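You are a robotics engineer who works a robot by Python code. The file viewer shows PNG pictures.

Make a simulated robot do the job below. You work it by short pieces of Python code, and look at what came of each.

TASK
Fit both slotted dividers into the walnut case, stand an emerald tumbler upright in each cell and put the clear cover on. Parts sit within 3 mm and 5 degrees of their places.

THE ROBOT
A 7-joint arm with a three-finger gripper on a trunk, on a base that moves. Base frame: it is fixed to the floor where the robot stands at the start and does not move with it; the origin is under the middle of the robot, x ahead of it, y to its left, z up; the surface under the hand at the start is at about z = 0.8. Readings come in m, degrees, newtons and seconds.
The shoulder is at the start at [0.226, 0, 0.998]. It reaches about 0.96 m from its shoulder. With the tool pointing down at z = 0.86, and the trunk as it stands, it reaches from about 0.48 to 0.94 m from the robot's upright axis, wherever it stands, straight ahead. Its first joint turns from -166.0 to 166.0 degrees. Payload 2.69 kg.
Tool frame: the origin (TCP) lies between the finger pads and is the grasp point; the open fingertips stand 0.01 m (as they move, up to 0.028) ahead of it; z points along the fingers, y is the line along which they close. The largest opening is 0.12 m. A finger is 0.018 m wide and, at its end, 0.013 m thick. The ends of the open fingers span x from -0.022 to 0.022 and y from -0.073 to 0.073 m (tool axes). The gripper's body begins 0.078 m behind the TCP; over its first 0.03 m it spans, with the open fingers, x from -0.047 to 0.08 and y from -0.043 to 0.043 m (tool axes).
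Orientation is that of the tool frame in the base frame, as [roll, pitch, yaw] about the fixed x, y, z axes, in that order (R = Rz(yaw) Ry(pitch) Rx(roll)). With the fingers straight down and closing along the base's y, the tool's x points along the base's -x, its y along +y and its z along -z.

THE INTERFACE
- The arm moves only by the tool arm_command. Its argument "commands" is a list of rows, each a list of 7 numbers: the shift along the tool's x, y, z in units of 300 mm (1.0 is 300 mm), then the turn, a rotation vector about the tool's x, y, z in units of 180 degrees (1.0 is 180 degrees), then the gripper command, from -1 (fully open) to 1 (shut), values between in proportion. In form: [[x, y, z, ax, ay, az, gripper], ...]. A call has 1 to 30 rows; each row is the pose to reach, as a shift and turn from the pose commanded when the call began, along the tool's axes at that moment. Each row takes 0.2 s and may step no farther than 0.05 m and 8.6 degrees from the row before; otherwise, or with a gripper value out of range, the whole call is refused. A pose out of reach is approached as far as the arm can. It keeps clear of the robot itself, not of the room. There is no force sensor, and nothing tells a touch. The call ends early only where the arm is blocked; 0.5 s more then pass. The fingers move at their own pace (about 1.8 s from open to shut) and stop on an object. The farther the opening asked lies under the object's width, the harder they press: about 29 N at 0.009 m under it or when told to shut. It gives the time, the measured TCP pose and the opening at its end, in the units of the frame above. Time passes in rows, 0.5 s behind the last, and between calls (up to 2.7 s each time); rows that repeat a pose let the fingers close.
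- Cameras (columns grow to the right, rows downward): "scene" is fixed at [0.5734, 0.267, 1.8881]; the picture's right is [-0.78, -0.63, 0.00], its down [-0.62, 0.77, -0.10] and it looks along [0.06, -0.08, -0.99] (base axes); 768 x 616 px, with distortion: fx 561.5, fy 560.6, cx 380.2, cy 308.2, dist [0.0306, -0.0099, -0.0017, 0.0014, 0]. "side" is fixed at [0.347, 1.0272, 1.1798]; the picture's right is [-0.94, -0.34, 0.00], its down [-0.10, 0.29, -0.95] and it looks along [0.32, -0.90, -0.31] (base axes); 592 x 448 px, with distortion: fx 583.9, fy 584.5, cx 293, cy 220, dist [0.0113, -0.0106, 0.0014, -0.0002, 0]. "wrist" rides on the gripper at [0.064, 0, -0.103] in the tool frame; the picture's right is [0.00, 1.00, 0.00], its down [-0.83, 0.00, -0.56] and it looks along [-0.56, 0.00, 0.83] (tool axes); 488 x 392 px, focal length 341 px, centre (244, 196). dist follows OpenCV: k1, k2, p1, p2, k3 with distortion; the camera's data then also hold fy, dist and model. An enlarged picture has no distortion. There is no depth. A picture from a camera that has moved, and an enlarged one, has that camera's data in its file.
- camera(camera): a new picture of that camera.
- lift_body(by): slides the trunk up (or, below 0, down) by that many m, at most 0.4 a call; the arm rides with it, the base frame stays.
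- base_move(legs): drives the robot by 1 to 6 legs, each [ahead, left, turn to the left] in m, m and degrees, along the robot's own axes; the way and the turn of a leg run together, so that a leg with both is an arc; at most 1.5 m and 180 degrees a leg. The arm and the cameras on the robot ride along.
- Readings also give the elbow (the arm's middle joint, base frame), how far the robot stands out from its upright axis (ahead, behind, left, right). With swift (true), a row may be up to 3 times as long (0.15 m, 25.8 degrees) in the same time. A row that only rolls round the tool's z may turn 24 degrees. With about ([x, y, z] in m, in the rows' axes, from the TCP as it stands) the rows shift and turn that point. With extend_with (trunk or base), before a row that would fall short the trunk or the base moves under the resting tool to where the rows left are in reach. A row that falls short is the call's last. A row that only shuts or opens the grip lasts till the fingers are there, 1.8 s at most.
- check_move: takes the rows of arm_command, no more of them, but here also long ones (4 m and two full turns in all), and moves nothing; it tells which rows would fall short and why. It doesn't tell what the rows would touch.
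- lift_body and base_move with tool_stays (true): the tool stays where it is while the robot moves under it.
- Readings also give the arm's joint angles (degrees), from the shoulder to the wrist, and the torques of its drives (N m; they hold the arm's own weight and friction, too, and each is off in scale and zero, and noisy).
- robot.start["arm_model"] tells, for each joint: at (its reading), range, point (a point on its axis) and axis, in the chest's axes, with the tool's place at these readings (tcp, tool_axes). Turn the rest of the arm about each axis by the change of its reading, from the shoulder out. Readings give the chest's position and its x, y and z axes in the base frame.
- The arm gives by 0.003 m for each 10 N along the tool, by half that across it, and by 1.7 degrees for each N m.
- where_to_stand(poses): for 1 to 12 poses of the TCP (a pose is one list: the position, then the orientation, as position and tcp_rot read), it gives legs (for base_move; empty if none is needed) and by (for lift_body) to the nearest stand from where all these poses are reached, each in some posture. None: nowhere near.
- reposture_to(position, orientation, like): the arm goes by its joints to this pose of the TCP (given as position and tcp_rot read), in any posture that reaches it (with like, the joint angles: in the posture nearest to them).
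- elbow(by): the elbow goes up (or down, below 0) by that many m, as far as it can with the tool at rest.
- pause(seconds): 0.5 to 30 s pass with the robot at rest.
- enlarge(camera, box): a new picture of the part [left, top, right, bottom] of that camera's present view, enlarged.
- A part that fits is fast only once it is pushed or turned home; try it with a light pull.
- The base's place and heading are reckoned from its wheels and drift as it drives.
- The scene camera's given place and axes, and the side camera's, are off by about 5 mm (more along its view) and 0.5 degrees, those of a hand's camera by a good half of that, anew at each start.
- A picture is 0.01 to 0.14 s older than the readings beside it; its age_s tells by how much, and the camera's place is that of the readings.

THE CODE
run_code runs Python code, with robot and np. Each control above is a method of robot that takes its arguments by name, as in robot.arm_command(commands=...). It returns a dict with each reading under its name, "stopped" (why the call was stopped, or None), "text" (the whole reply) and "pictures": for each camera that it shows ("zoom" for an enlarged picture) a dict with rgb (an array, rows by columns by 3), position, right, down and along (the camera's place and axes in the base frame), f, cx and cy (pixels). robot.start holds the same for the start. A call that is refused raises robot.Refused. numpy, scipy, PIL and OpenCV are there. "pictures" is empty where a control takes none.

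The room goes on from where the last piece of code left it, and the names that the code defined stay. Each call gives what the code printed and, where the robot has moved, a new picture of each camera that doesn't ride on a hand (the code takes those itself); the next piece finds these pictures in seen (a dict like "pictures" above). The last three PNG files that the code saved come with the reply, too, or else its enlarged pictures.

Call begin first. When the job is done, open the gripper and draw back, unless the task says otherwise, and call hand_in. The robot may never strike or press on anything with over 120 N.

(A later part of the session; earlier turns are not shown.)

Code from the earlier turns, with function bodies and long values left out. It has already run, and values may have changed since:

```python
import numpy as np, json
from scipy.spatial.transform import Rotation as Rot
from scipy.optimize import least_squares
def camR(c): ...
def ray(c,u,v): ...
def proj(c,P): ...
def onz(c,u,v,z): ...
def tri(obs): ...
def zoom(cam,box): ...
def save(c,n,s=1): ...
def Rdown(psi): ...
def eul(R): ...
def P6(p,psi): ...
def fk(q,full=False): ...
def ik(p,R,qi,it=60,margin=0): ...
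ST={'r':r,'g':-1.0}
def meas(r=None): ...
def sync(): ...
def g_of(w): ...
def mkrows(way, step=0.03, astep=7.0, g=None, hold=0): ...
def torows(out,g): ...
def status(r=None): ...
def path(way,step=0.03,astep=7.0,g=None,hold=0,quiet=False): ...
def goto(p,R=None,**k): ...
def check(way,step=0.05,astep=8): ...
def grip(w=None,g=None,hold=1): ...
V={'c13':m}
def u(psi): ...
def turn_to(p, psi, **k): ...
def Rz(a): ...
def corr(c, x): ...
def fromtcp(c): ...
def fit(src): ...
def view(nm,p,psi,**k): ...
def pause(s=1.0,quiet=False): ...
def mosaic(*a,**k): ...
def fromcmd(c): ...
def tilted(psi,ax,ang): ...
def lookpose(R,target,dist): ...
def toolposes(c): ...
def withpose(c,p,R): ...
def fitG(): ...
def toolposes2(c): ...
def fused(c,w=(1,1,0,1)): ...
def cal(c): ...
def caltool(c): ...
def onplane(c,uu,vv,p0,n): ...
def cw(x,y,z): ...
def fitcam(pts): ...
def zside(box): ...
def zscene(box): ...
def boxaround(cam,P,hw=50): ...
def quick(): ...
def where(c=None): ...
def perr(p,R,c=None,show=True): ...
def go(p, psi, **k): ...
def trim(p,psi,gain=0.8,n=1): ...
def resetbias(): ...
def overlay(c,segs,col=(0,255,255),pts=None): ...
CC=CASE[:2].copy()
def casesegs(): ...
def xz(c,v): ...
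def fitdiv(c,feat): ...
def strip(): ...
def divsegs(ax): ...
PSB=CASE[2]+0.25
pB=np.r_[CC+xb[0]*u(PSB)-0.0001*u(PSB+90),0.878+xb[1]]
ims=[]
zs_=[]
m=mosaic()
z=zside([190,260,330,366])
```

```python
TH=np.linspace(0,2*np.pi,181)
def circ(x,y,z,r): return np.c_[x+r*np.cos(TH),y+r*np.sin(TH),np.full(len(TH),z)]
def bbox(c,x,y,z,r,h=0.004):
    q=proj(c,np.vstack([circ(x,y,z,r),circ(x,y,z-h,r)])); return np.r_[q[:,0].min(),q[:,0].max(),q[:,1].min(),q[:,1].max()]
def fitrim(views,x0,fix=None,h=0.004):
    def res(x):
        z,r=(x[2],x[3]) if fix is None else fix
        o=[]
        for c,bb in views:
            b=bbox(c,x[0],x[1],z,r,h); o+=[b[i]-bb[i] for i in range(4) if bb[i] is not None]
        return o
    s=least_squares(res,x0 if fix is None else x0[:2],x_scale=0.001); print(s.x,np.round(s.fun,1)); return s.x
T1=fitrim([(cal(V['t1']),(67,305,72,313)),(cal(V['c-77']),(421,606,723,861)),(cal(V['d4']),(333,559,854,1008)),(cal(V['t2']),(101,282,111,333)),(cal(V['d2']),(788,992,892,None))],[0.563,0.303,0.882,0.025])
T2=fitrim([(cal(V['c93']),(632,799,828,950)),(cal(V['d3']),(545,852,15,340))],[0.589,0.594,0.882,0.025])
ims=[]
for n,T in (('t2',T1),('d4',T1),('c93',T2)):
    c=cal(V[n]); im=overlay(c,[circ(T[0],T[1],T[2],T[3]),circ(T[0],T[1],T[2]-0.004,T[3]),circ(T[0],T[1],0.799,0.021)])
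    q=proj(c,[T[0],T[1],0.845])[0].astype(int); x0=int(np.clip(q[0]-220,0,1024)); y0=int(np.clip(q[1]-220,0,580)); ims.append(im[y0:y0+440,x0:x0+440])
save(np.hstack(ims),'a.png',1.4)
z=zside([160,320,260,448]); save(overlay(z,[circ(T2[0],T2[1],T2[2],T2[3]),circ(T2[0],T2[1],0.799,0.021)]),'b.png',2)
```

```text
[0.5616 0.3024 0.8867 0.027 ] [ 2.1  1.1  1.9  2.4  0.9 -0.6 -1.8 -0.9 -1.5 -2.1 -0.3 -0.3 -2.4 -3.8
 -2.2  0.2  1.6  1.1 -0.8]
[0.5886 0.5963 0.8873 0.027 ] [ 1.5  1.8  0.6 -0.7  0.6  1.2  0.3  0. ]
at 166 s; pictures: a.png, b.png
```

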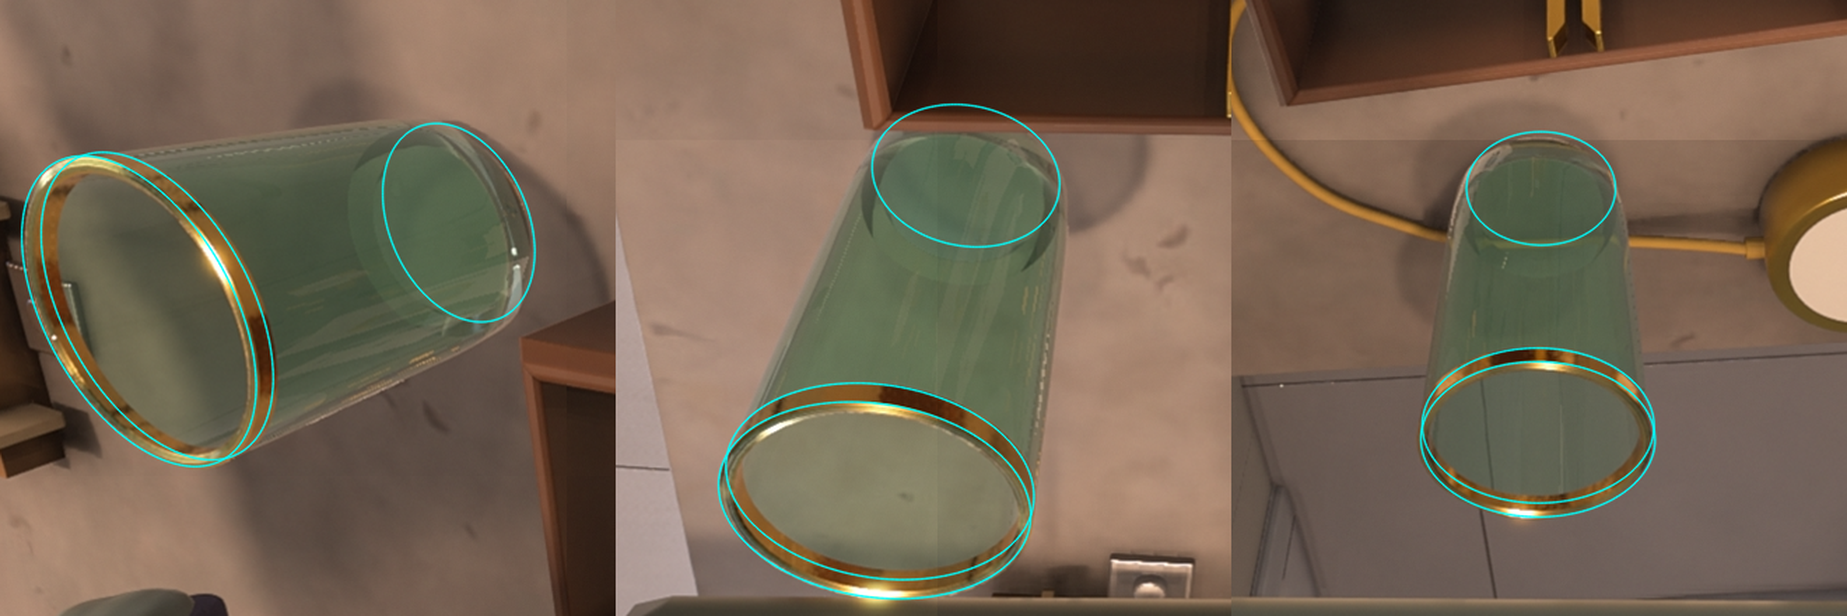

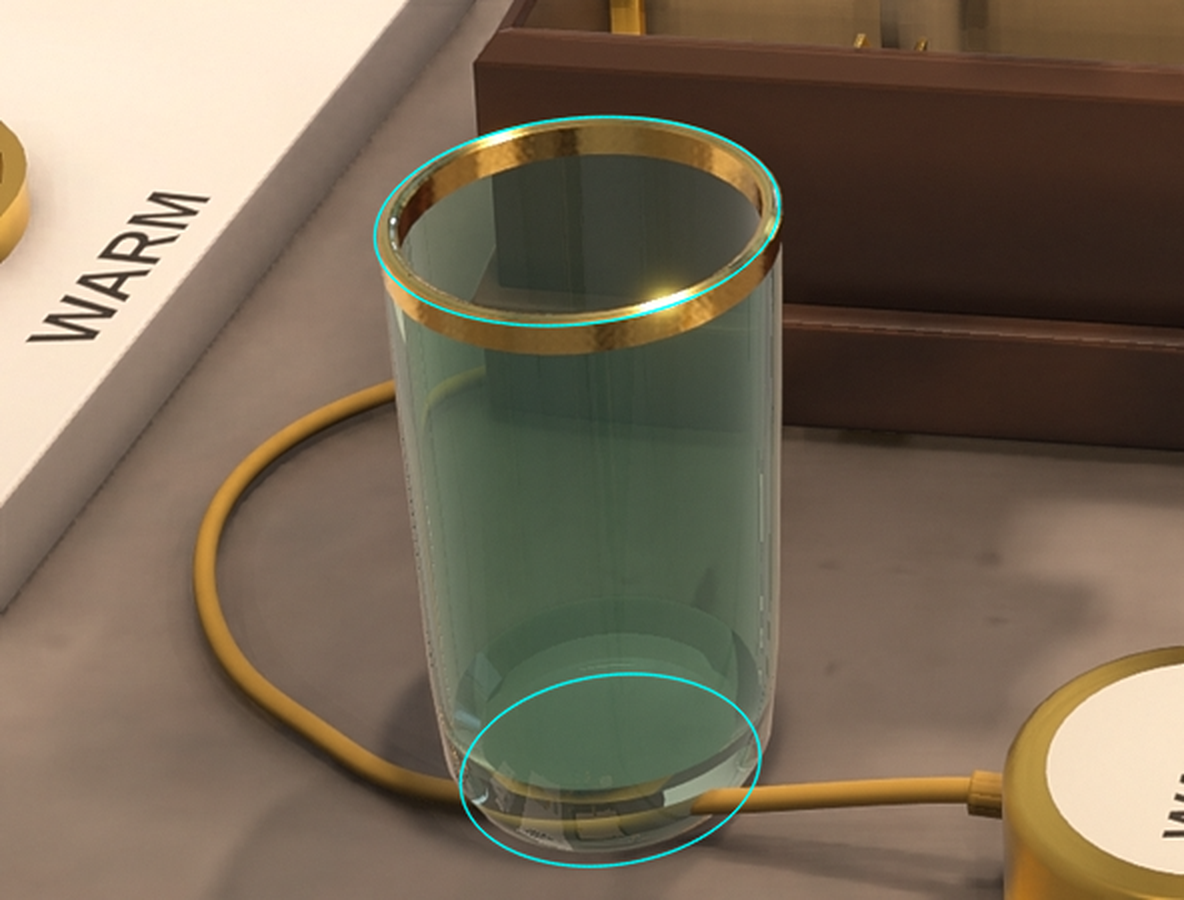

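```python
def tumsegs(x,y,zt): return [circ(x,y,zt,0.027),circ(x,y,zt-0.004,0.027),circ(x,y,zt-0.0875,0.020)]
def cell(sx,sy): return cw(sx*0.0305,sy*0.0305,0)[:2]
resetbias()
PS=-32.5
turn_to(np.r_[ST['p'][:2],0.98],12.75)
turn_to(np.r_[T1[:2],0.98],PS)
grip(0.08)
go(np.r_[T1[:2],0.925],PS,step=0.008,hold=2)
m=mosaic(); save(overlay(cal(m),tumsegs(T1[0],T1[1],T1[2])),'a.png')
```

```text
t 166.5 p [0.5597 0.4342 0.9774] rot [-179.9, 0.0, -167.1] w 0.1195 err mm [ 0.7 -0.4 -2.6] deg [-0.1  -0.02  0.15] q [6.8, 109.4, -69.9, 110.0, -64.5, 101.1, -84.0] stop None
t 168.4 p [0.5593 0.3017 0.978 ] rot [179.9, -0.2, 147.2] w 0.1195 err mm [-2.3 -0.7 -2. ] deg [ 0.19  0.11 -0.3 ] q [32.9, 111.8, -62.4, 126.0, -55.9, 97.3, -46.6] stop None
t 169.6 p [0.5593 0.3016 0.9781] rot [-179.8, 0.4, 147.3] w 0.0795 err mm [-2.3 -0.8 -1.9] deg [-0.38 -0.23 -0.2 ] q [32.7, 112.1, -62.6, 125.9, -56.0, 97.5, -46.5] stop None
   actual-target mm [ 0.4  0.4 -0. ] deg [-0.34 -0.07 -0.24]
at 172 s; pictures: scene, side, a.png
```

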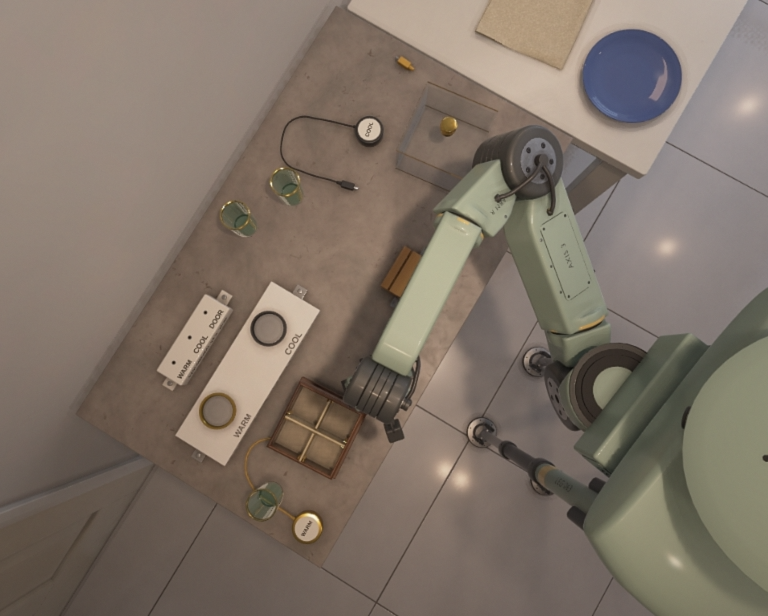

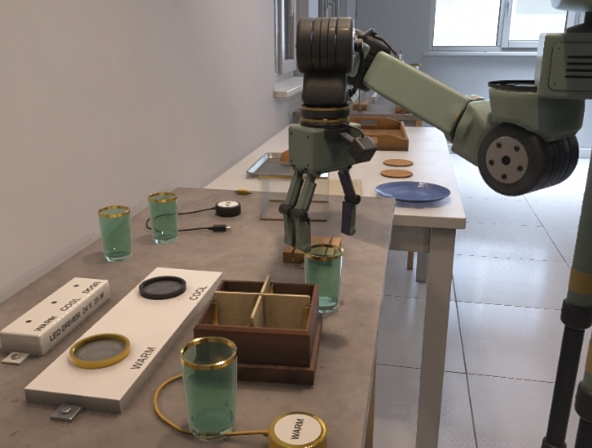

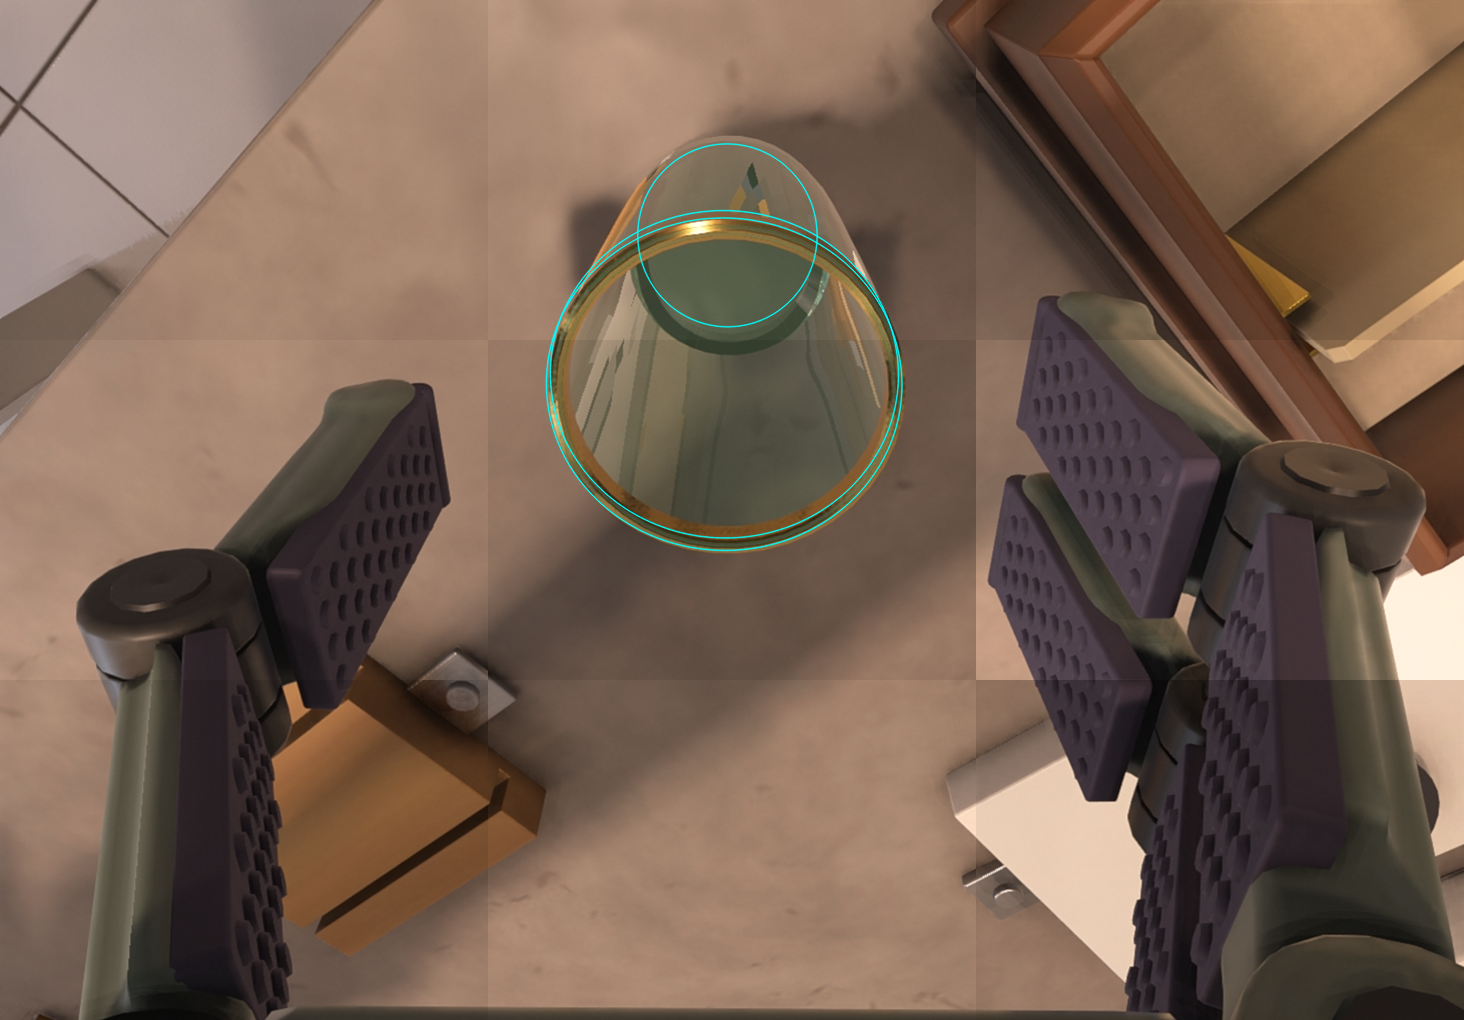

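```python
ZG=0.888
go(np.r_[T1[:2],ZG],PS,step=0.005,hold=2)
grip(0.060); m0=mosaic(); 
grip(0.047,hold=3); m1=mosaic(); perr(np.r_[T1[:2],ZG],PS,m1)
save(overlay(cal(m0),tumsegs(T1[0],T1[1],T1[2])),'a.png'); save(overlay(cal(m1),tumsegs(T1[0],T1[1],T1[2])),'b.png')
save(zside(boxaround('side',np.r_[T1[:2],0.87],60)),'c.png',1.5)
```

```text
actual-target mm [0.5 0.9 0.1] deg [-0.31 -0.12 -0.27]
t 174.6 p [0.5619 0.303  0.889 ] rot [-179.9, 0.2, 147.8] w 0.0594 err mm [ 0.3  0.6 -0.5] deg [-0.19 -0.12  0.21] q [32.0, 106.9, -74.1, 133.1, -67.0, 89.9, -44.6] stop None
t 176.0 p [0.5619 0.3029 0.8891] rot [-179.9, 0.2, 147.8] w 0.0515 err mm [ 0.3  0.5 -0.4] deg [-0.19 -0.12  0.21] q [32.0, 106.9, -74.1, 133.1, -67.0, 89.9, -44.6] stop None
   actual-target mm [ 0.4  1.  -0.1] deg [-0.24 -0.08  0.27]
at 176 s; pictures: scene, side, a.png, b.png, c.png
```

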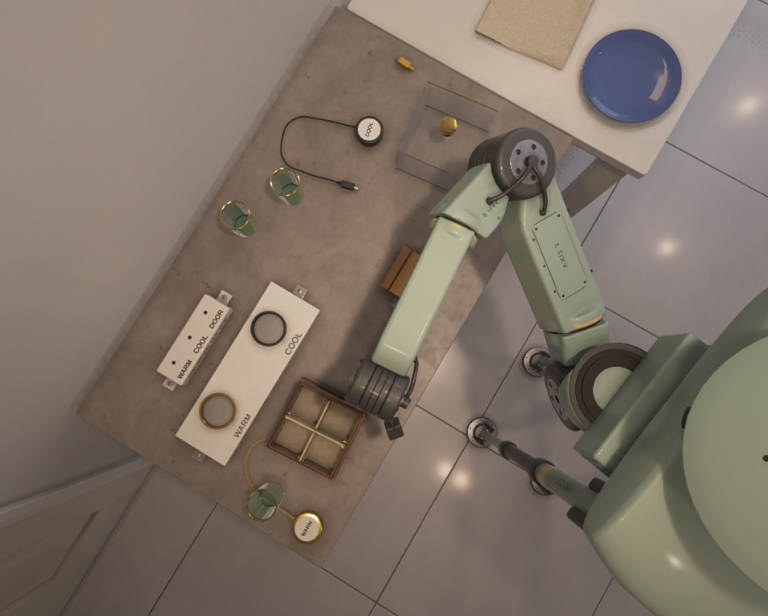

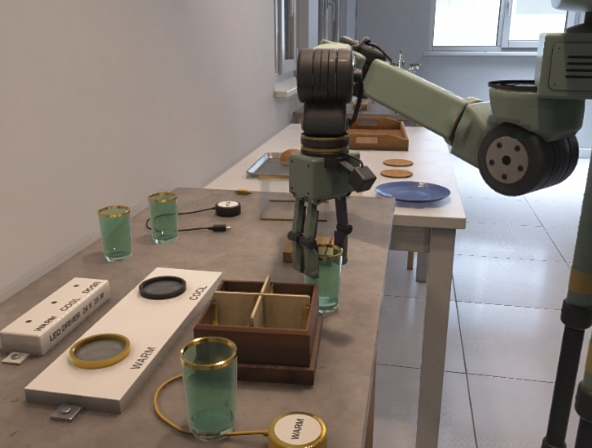

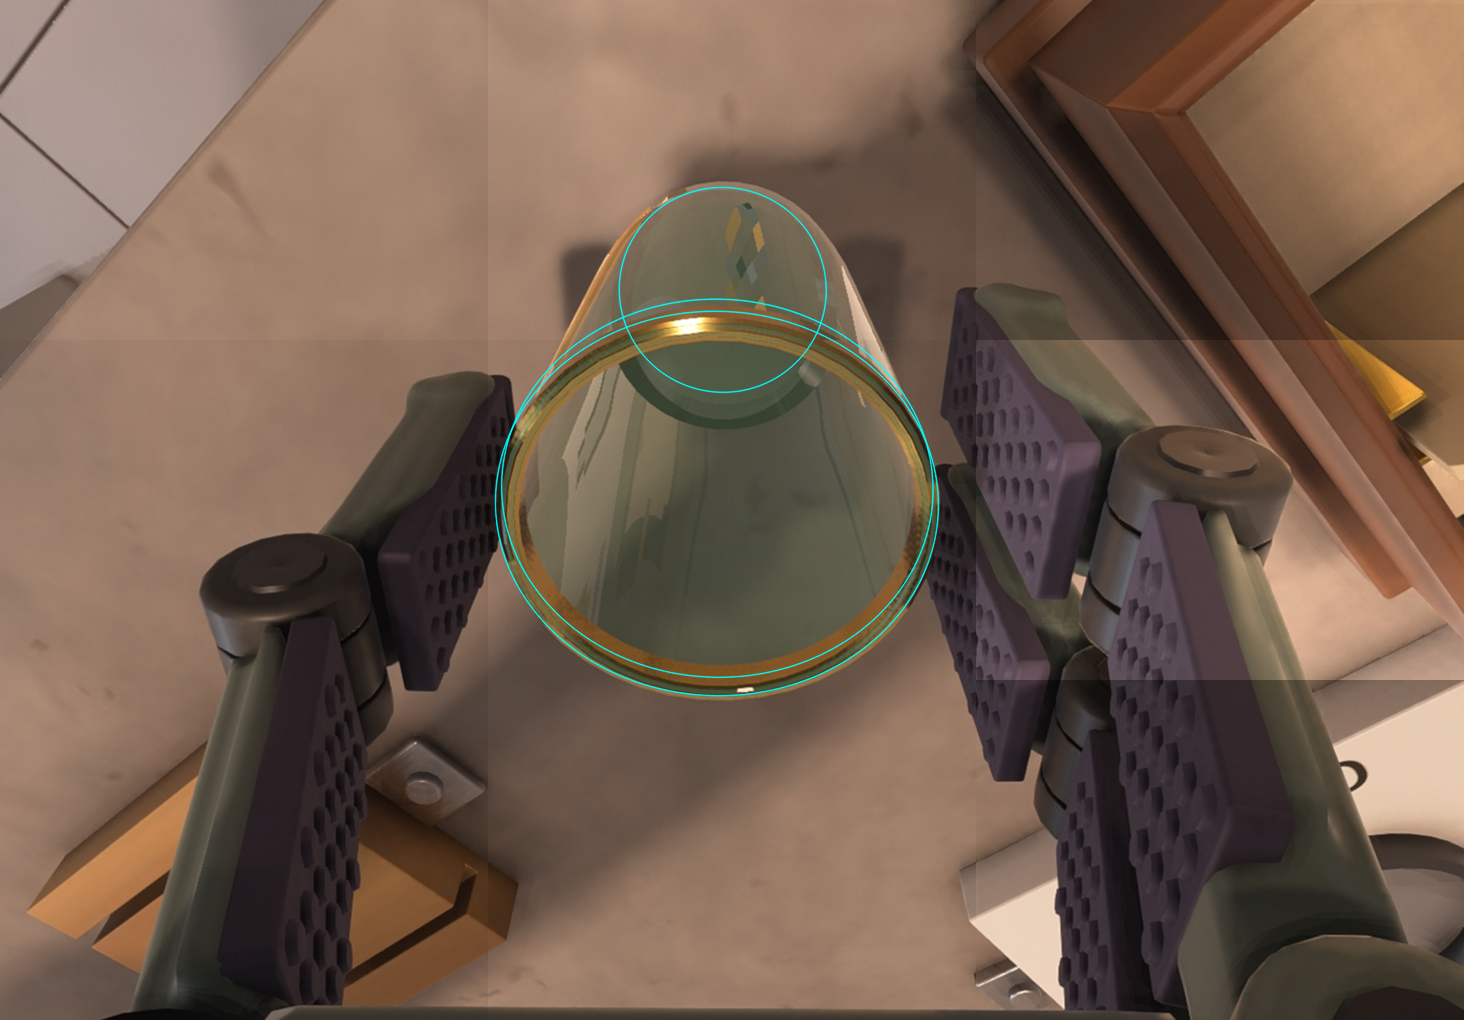

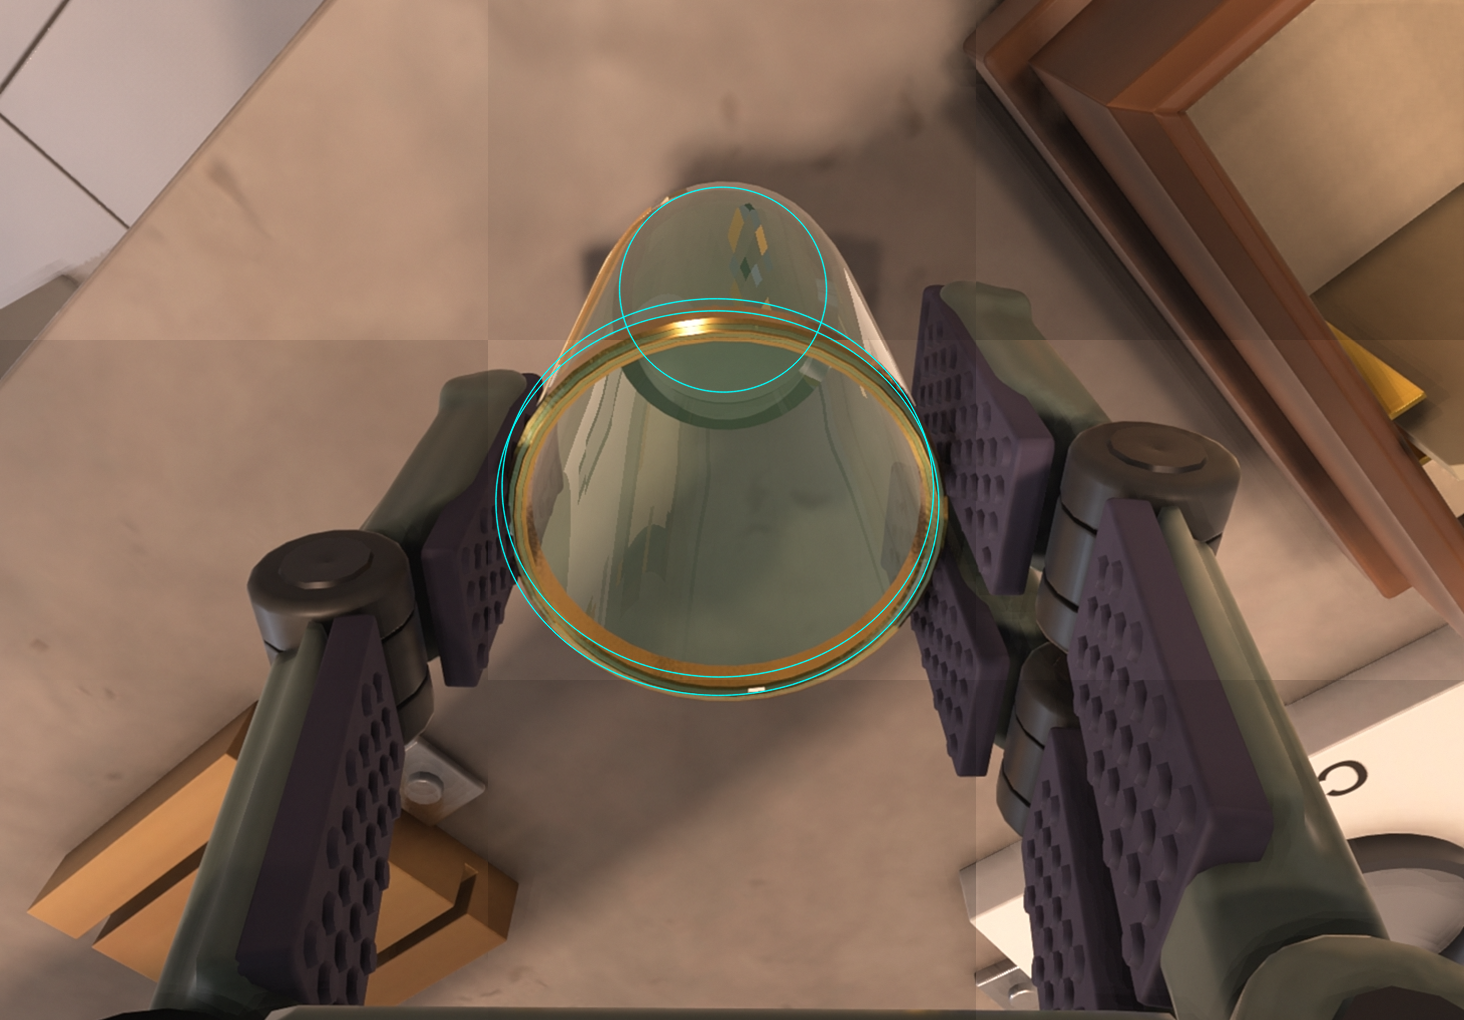

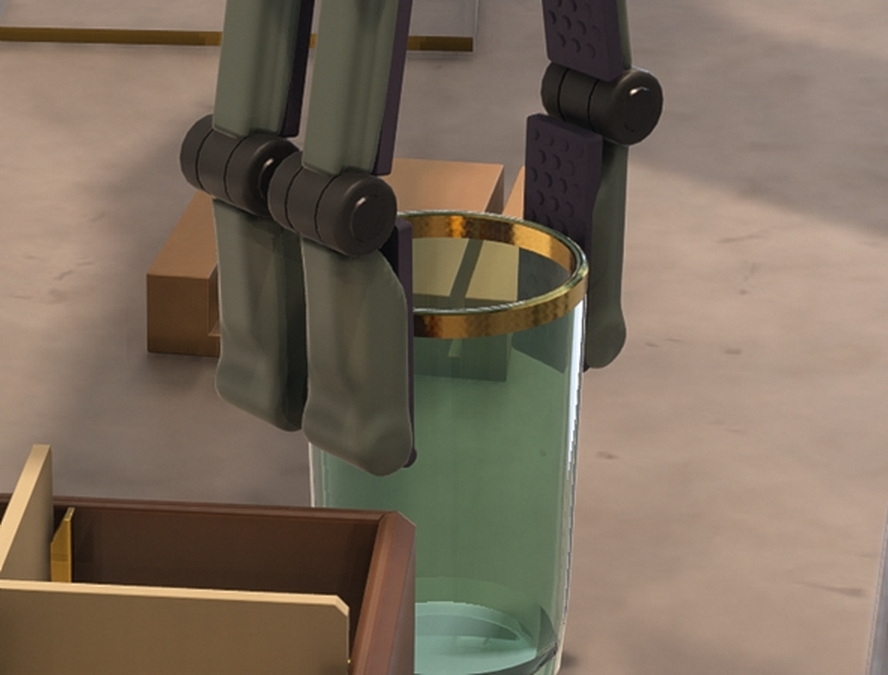

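```python
go(np.r_[T1[:2]+[0.0003,0.0006],ZG+0.012],PS,step=0.002)
go(np.r_[T1[:2]+[0.0003,0.0006],1.0],PS,step=0.012,hold=2); status()
m=mosaic()
def tumtool(x=0,y=0,z=0.0005,tx=0,ty=0):
    R=Rot.from_euler('xy',[tx,ty],degrees=True).as_matrix()
    return [ (R@c.T).T+[x,y,z] for c in (circ(0,0,0,0.0267),circ(0,0,0.003,0.0267),circ(0,0,0.0875,0.0205),circ(0,0,0.080,0.0238))]
save(overlay(caltool(m),tumtool()),'a.png')
p,R=fused(m); z=zside(boxaround('side',p-[0,0,0.04],70)); save(overlay(z,[(R@s.T).T+p for s in tumtool()]),'b.png',2)
```

```text
actual-target mm [-0.4 -0.1 -0.9] deg [-0.28 -0.1   0.27]
   actual-target mm [-1.2  0.5  0.4] deg [-0.29 -0.07  0.22]
t 180.0 p [0.5608 0.3037 0.9993] rot [-179.9, 0.2, 147.8] w 0.0515 err mm [-1.1  0.7 -2.2] deg [-0.19 -0.12  0.21] q [32.4, 114.0, -60.4, 122.9, -53.6, 99.4, -48.0] stop None
at 180 s; pictures: scene, side, a.png, b.png
```

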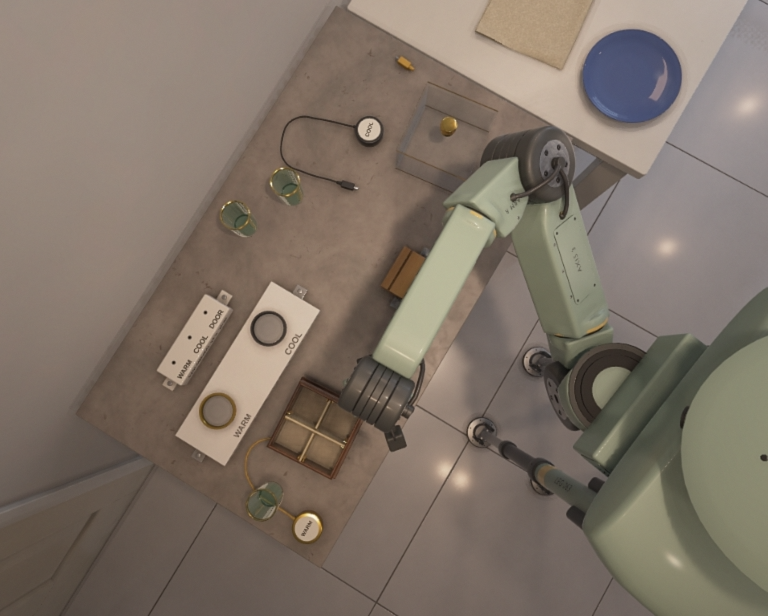

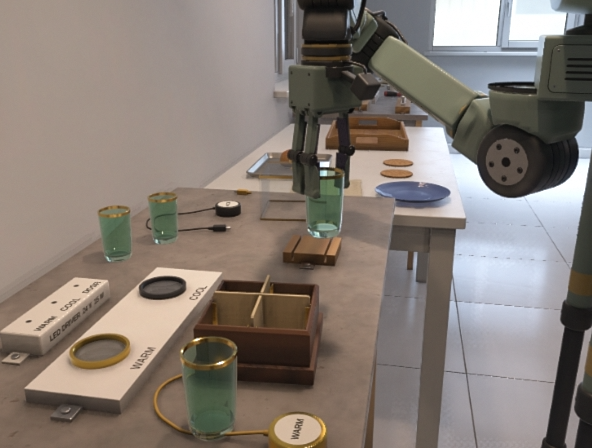

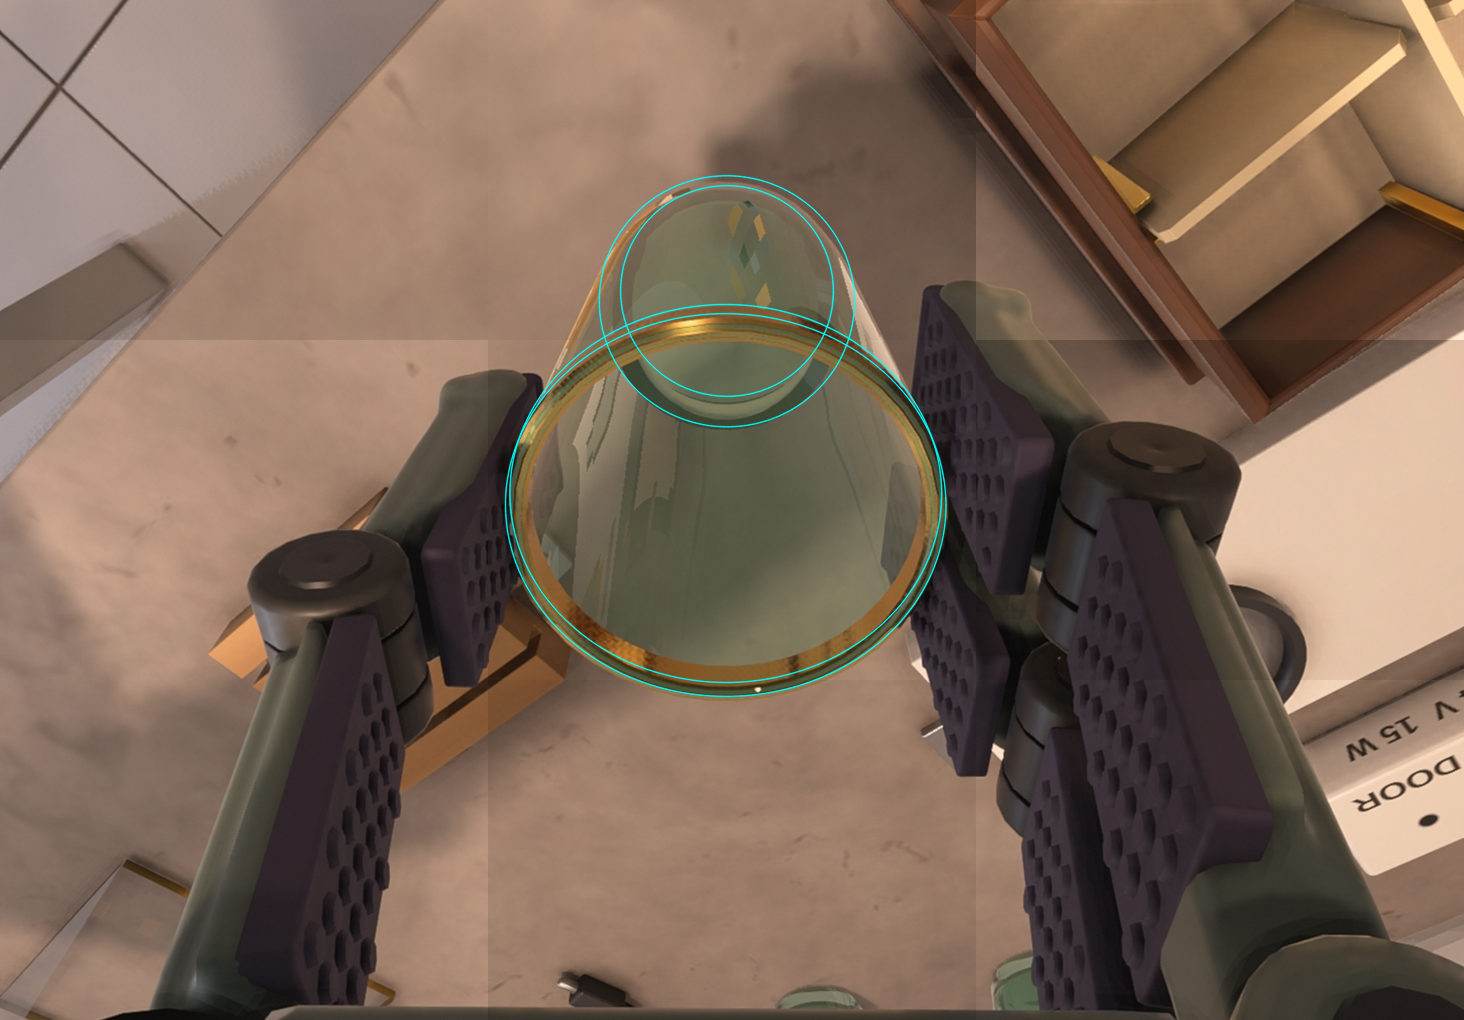

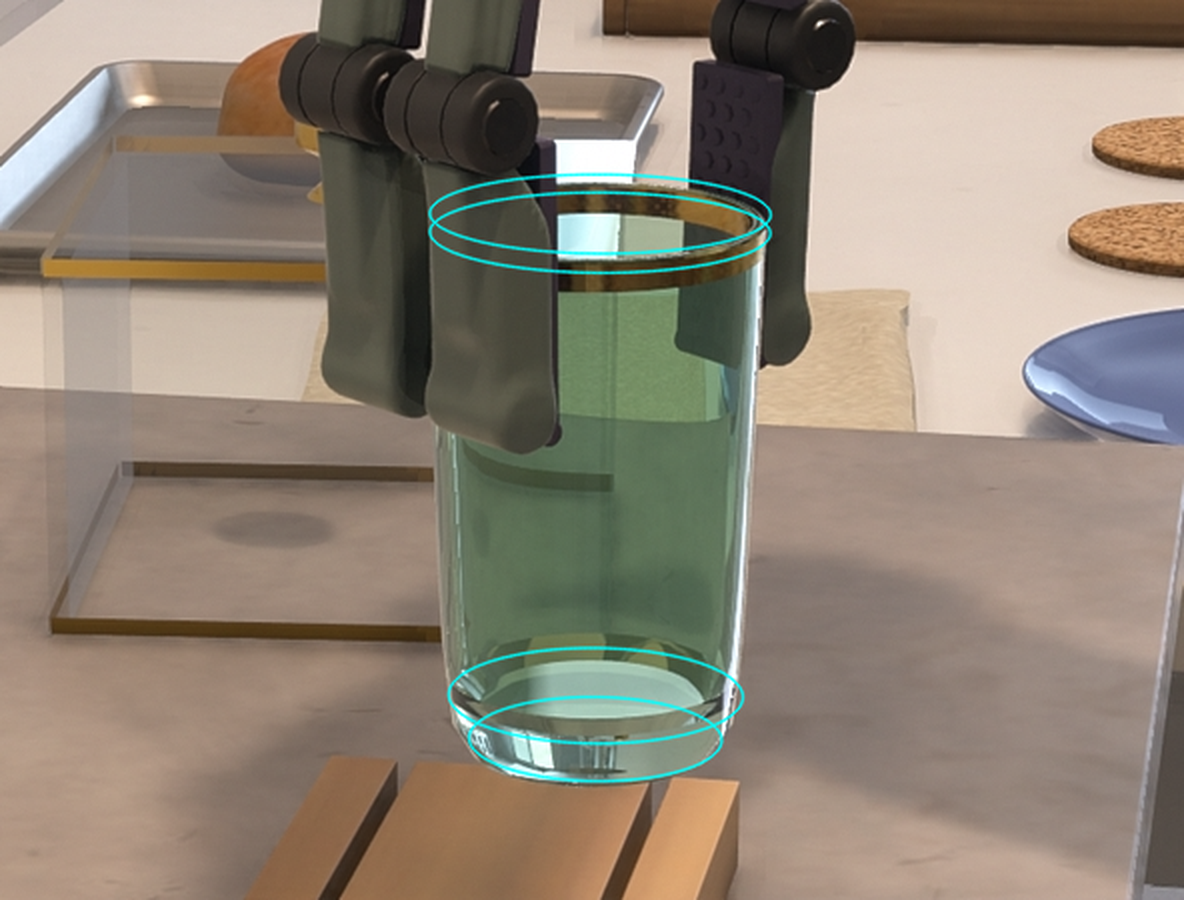

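```python
c1=cell(-1,-1)
go(np.r_[c1,1.0],PS,step=0.015)
go(np.r_[c1,0.975],PS,step=0.004,hold=2)
e,a=go(np.r_[c1,0.955],PS,step=0.003,hold=2); print(ST['r']['joint torques'])
m=mosaic(); save(overlay(cal(m),casesegs()[:1]+divsegs('x')+divsegs('y')+[circ(*c1,0.867,0.0205)]),'a.png')
save(zside([200,220,350,334]),'b.png',2)
```

```text
actual-target mm [-0.4 -0.2 -0.2] deg [-0.31 -0.18  0.27]
   actual-target mm [-0.4  0.9  0.5] deg [-0.25 -0.07  0.3 ]
   actual-target mm [-0.1  0.2  0.3] deg [-0.26 -0.11  0.27]
[-0.32, 9.61, 5.71, -2.44, -0.12, -0.19, 0.05]
at 186 s; pictures: scene, side, a.png, b.png
```

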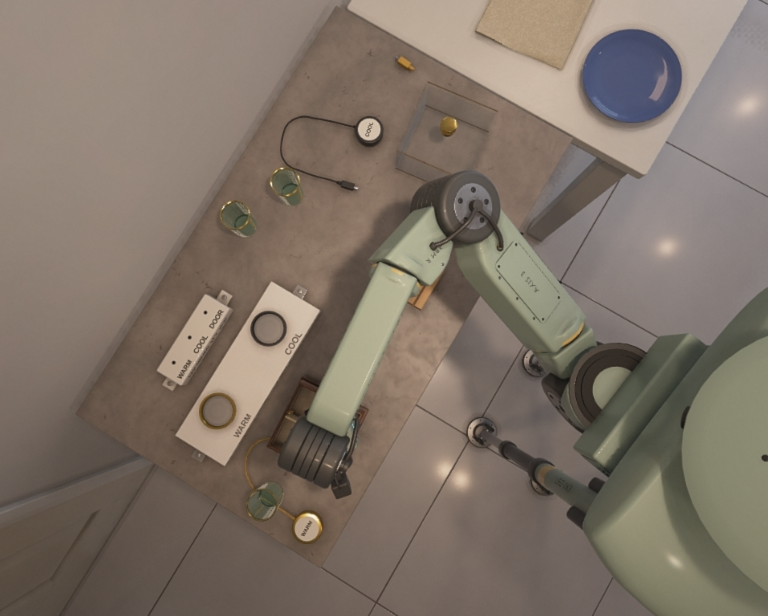

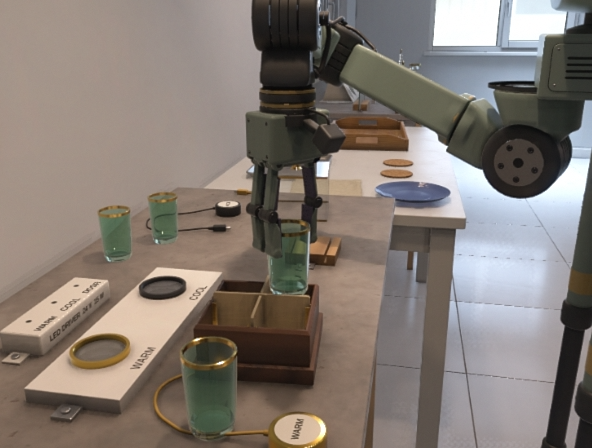

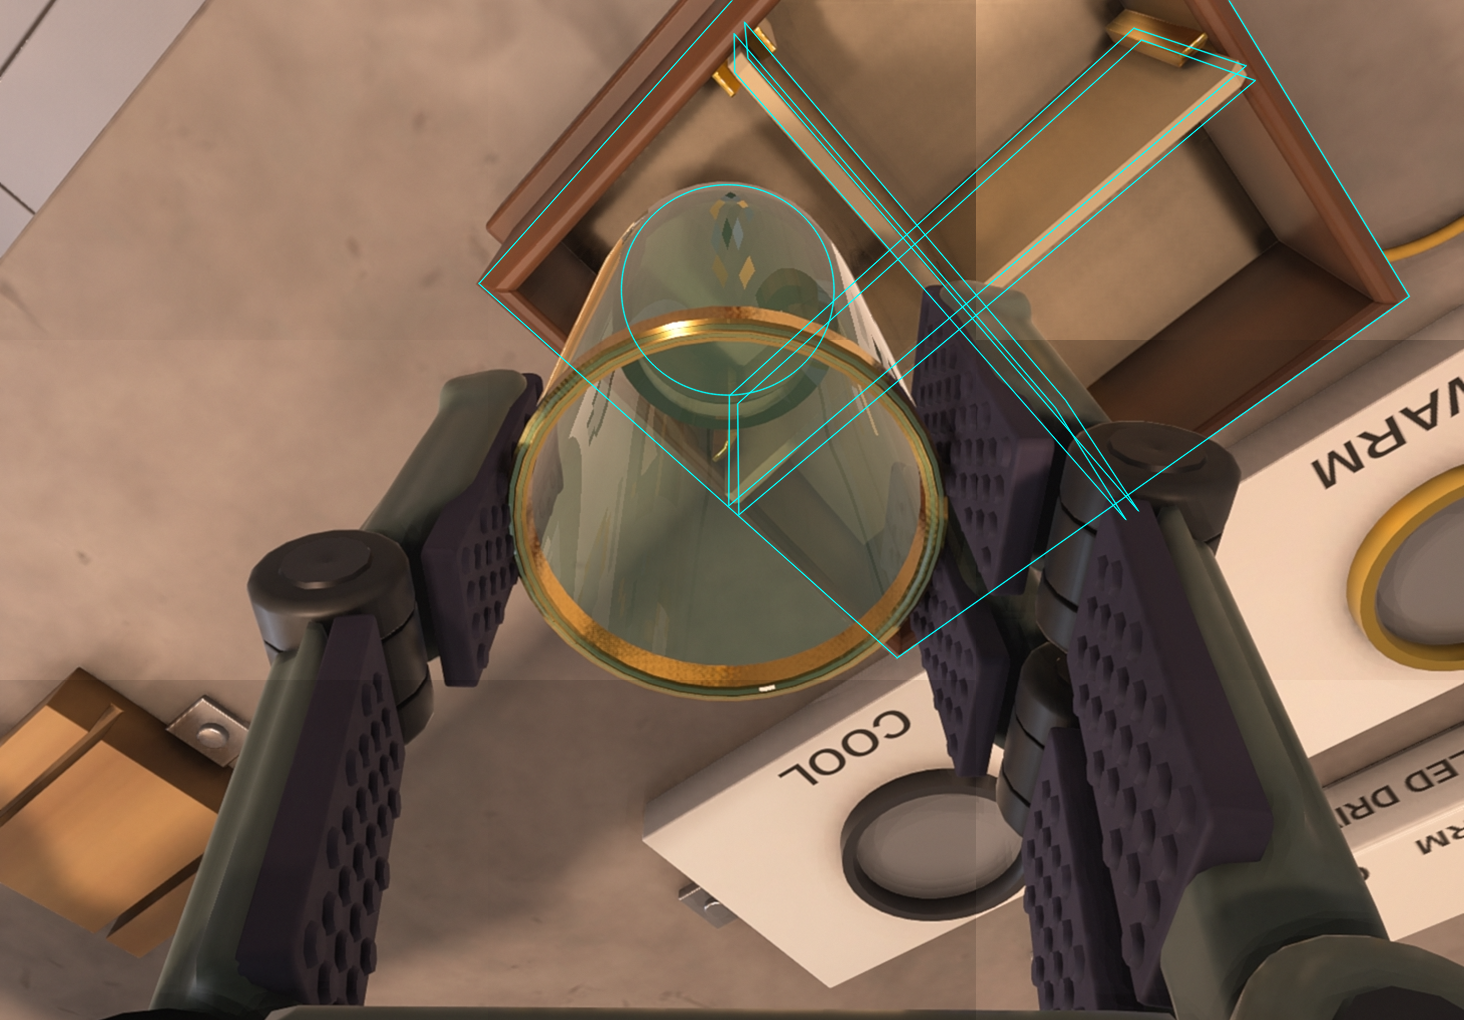

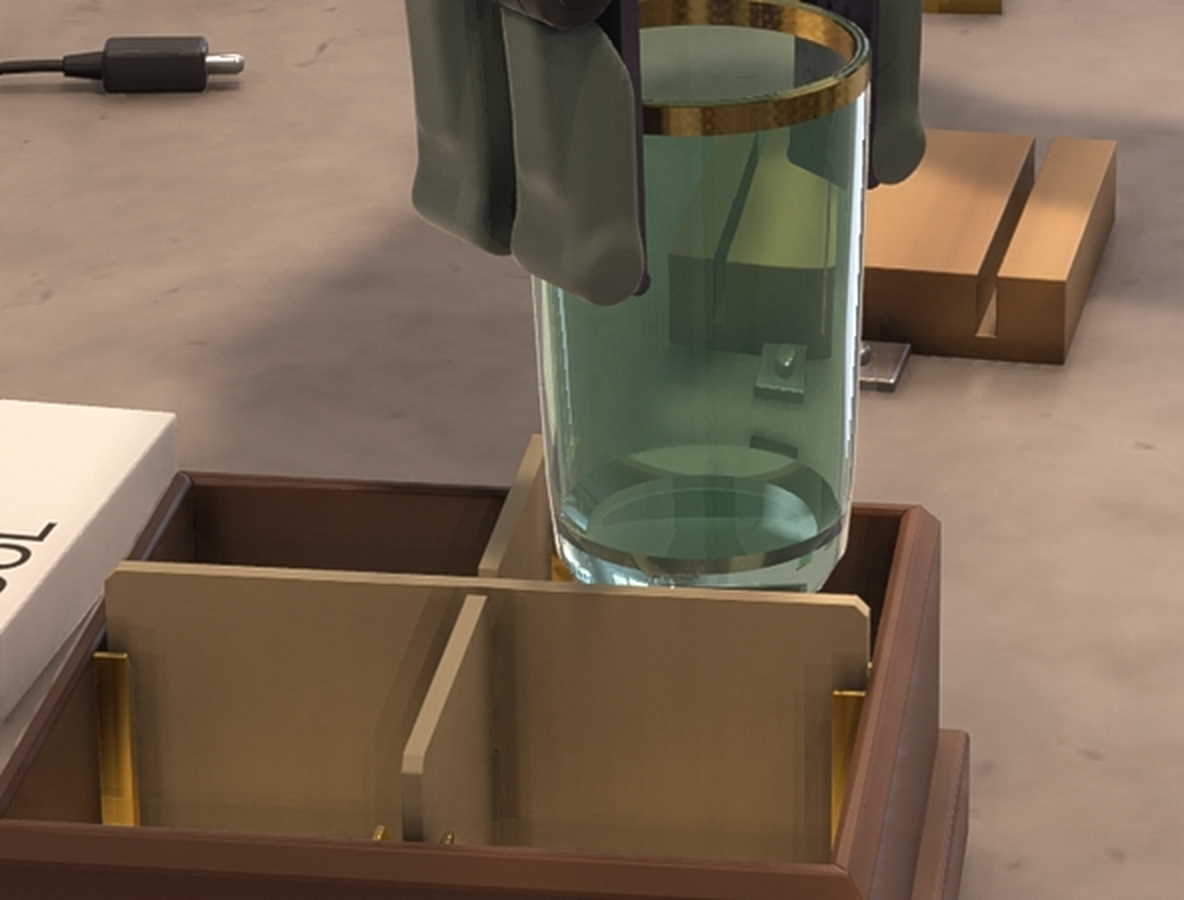

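```python
def tq(n=3):
    T=[ST['r']['joint torques']]
    for i in range(n-1): pause(0.5,quiet=True); T.append(ST['r']['joint torques'])
    return np.mean(T,0)
def force(dt):
    p,R,pts,axs=fk(np.array(ST['r']['joint angles']),True)
    J=np.cross(axs,p-pts); W=1/np.array([0.2,0.25,0.2,0.2,0.1,0.1,0.05])
    return -np.linalg.lstsq(J*W[:,None],dt*W,rcond=None)[0]
def touchdown(xy,psi,z0,zs,thr=2.5):
    go(np.r_[xy,z0],psi,step=0.002,hold=2); t0=tq()
    for z in zs:
        e,a=go(np.r_[xy,z],psi,step=0.001,hold=1); F=force(tq()-t0); print(round(z,4),'F',F.round(1))
        if F[2]>thr: break
    return z
go(np.r_[c1,0.922],PS,step=0.003)
zz=touchdown(c1,PS,0.914,[0.912,0.911,0.910,0.909,0.908])
save(zside([200,220,350,334]),'b.png',2)
m=mosaic(); save(overlay(caltool(m),tumtool()),'a.png')
```

```text
actual-target mm [-0.2  0.  -0.4] deg [-0.27 -0.07  0.26]
   actual-target mm [-0.5 -0.3  0.1] deg [-0.27 -0.03  0.26]
   actual-target mm [-1.3  0.2 -0.5] deg [-0.3  -0.07  0.29]
0.912 F [-0.6 -0.3  0.8]
   actual-target mm [-0.6 -0.7  0.5] deg [-0.29 -0.1   0.28]
0.911 F [-0.6  0.3  0.7]
   actual-target mm [ 1.1 -0.2  0.5] deg [-0.32 -0.02  0.22]
0.91 F [-1.1 -0.8  1.6]
   actual-target mm [0.3 0.6 1. ] deg [-0.29 -0.11  0.26]
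0.909 F [-0.5 -0.5  2.9]
at 197 s; pictures: scene, side, b.png, a.png
```

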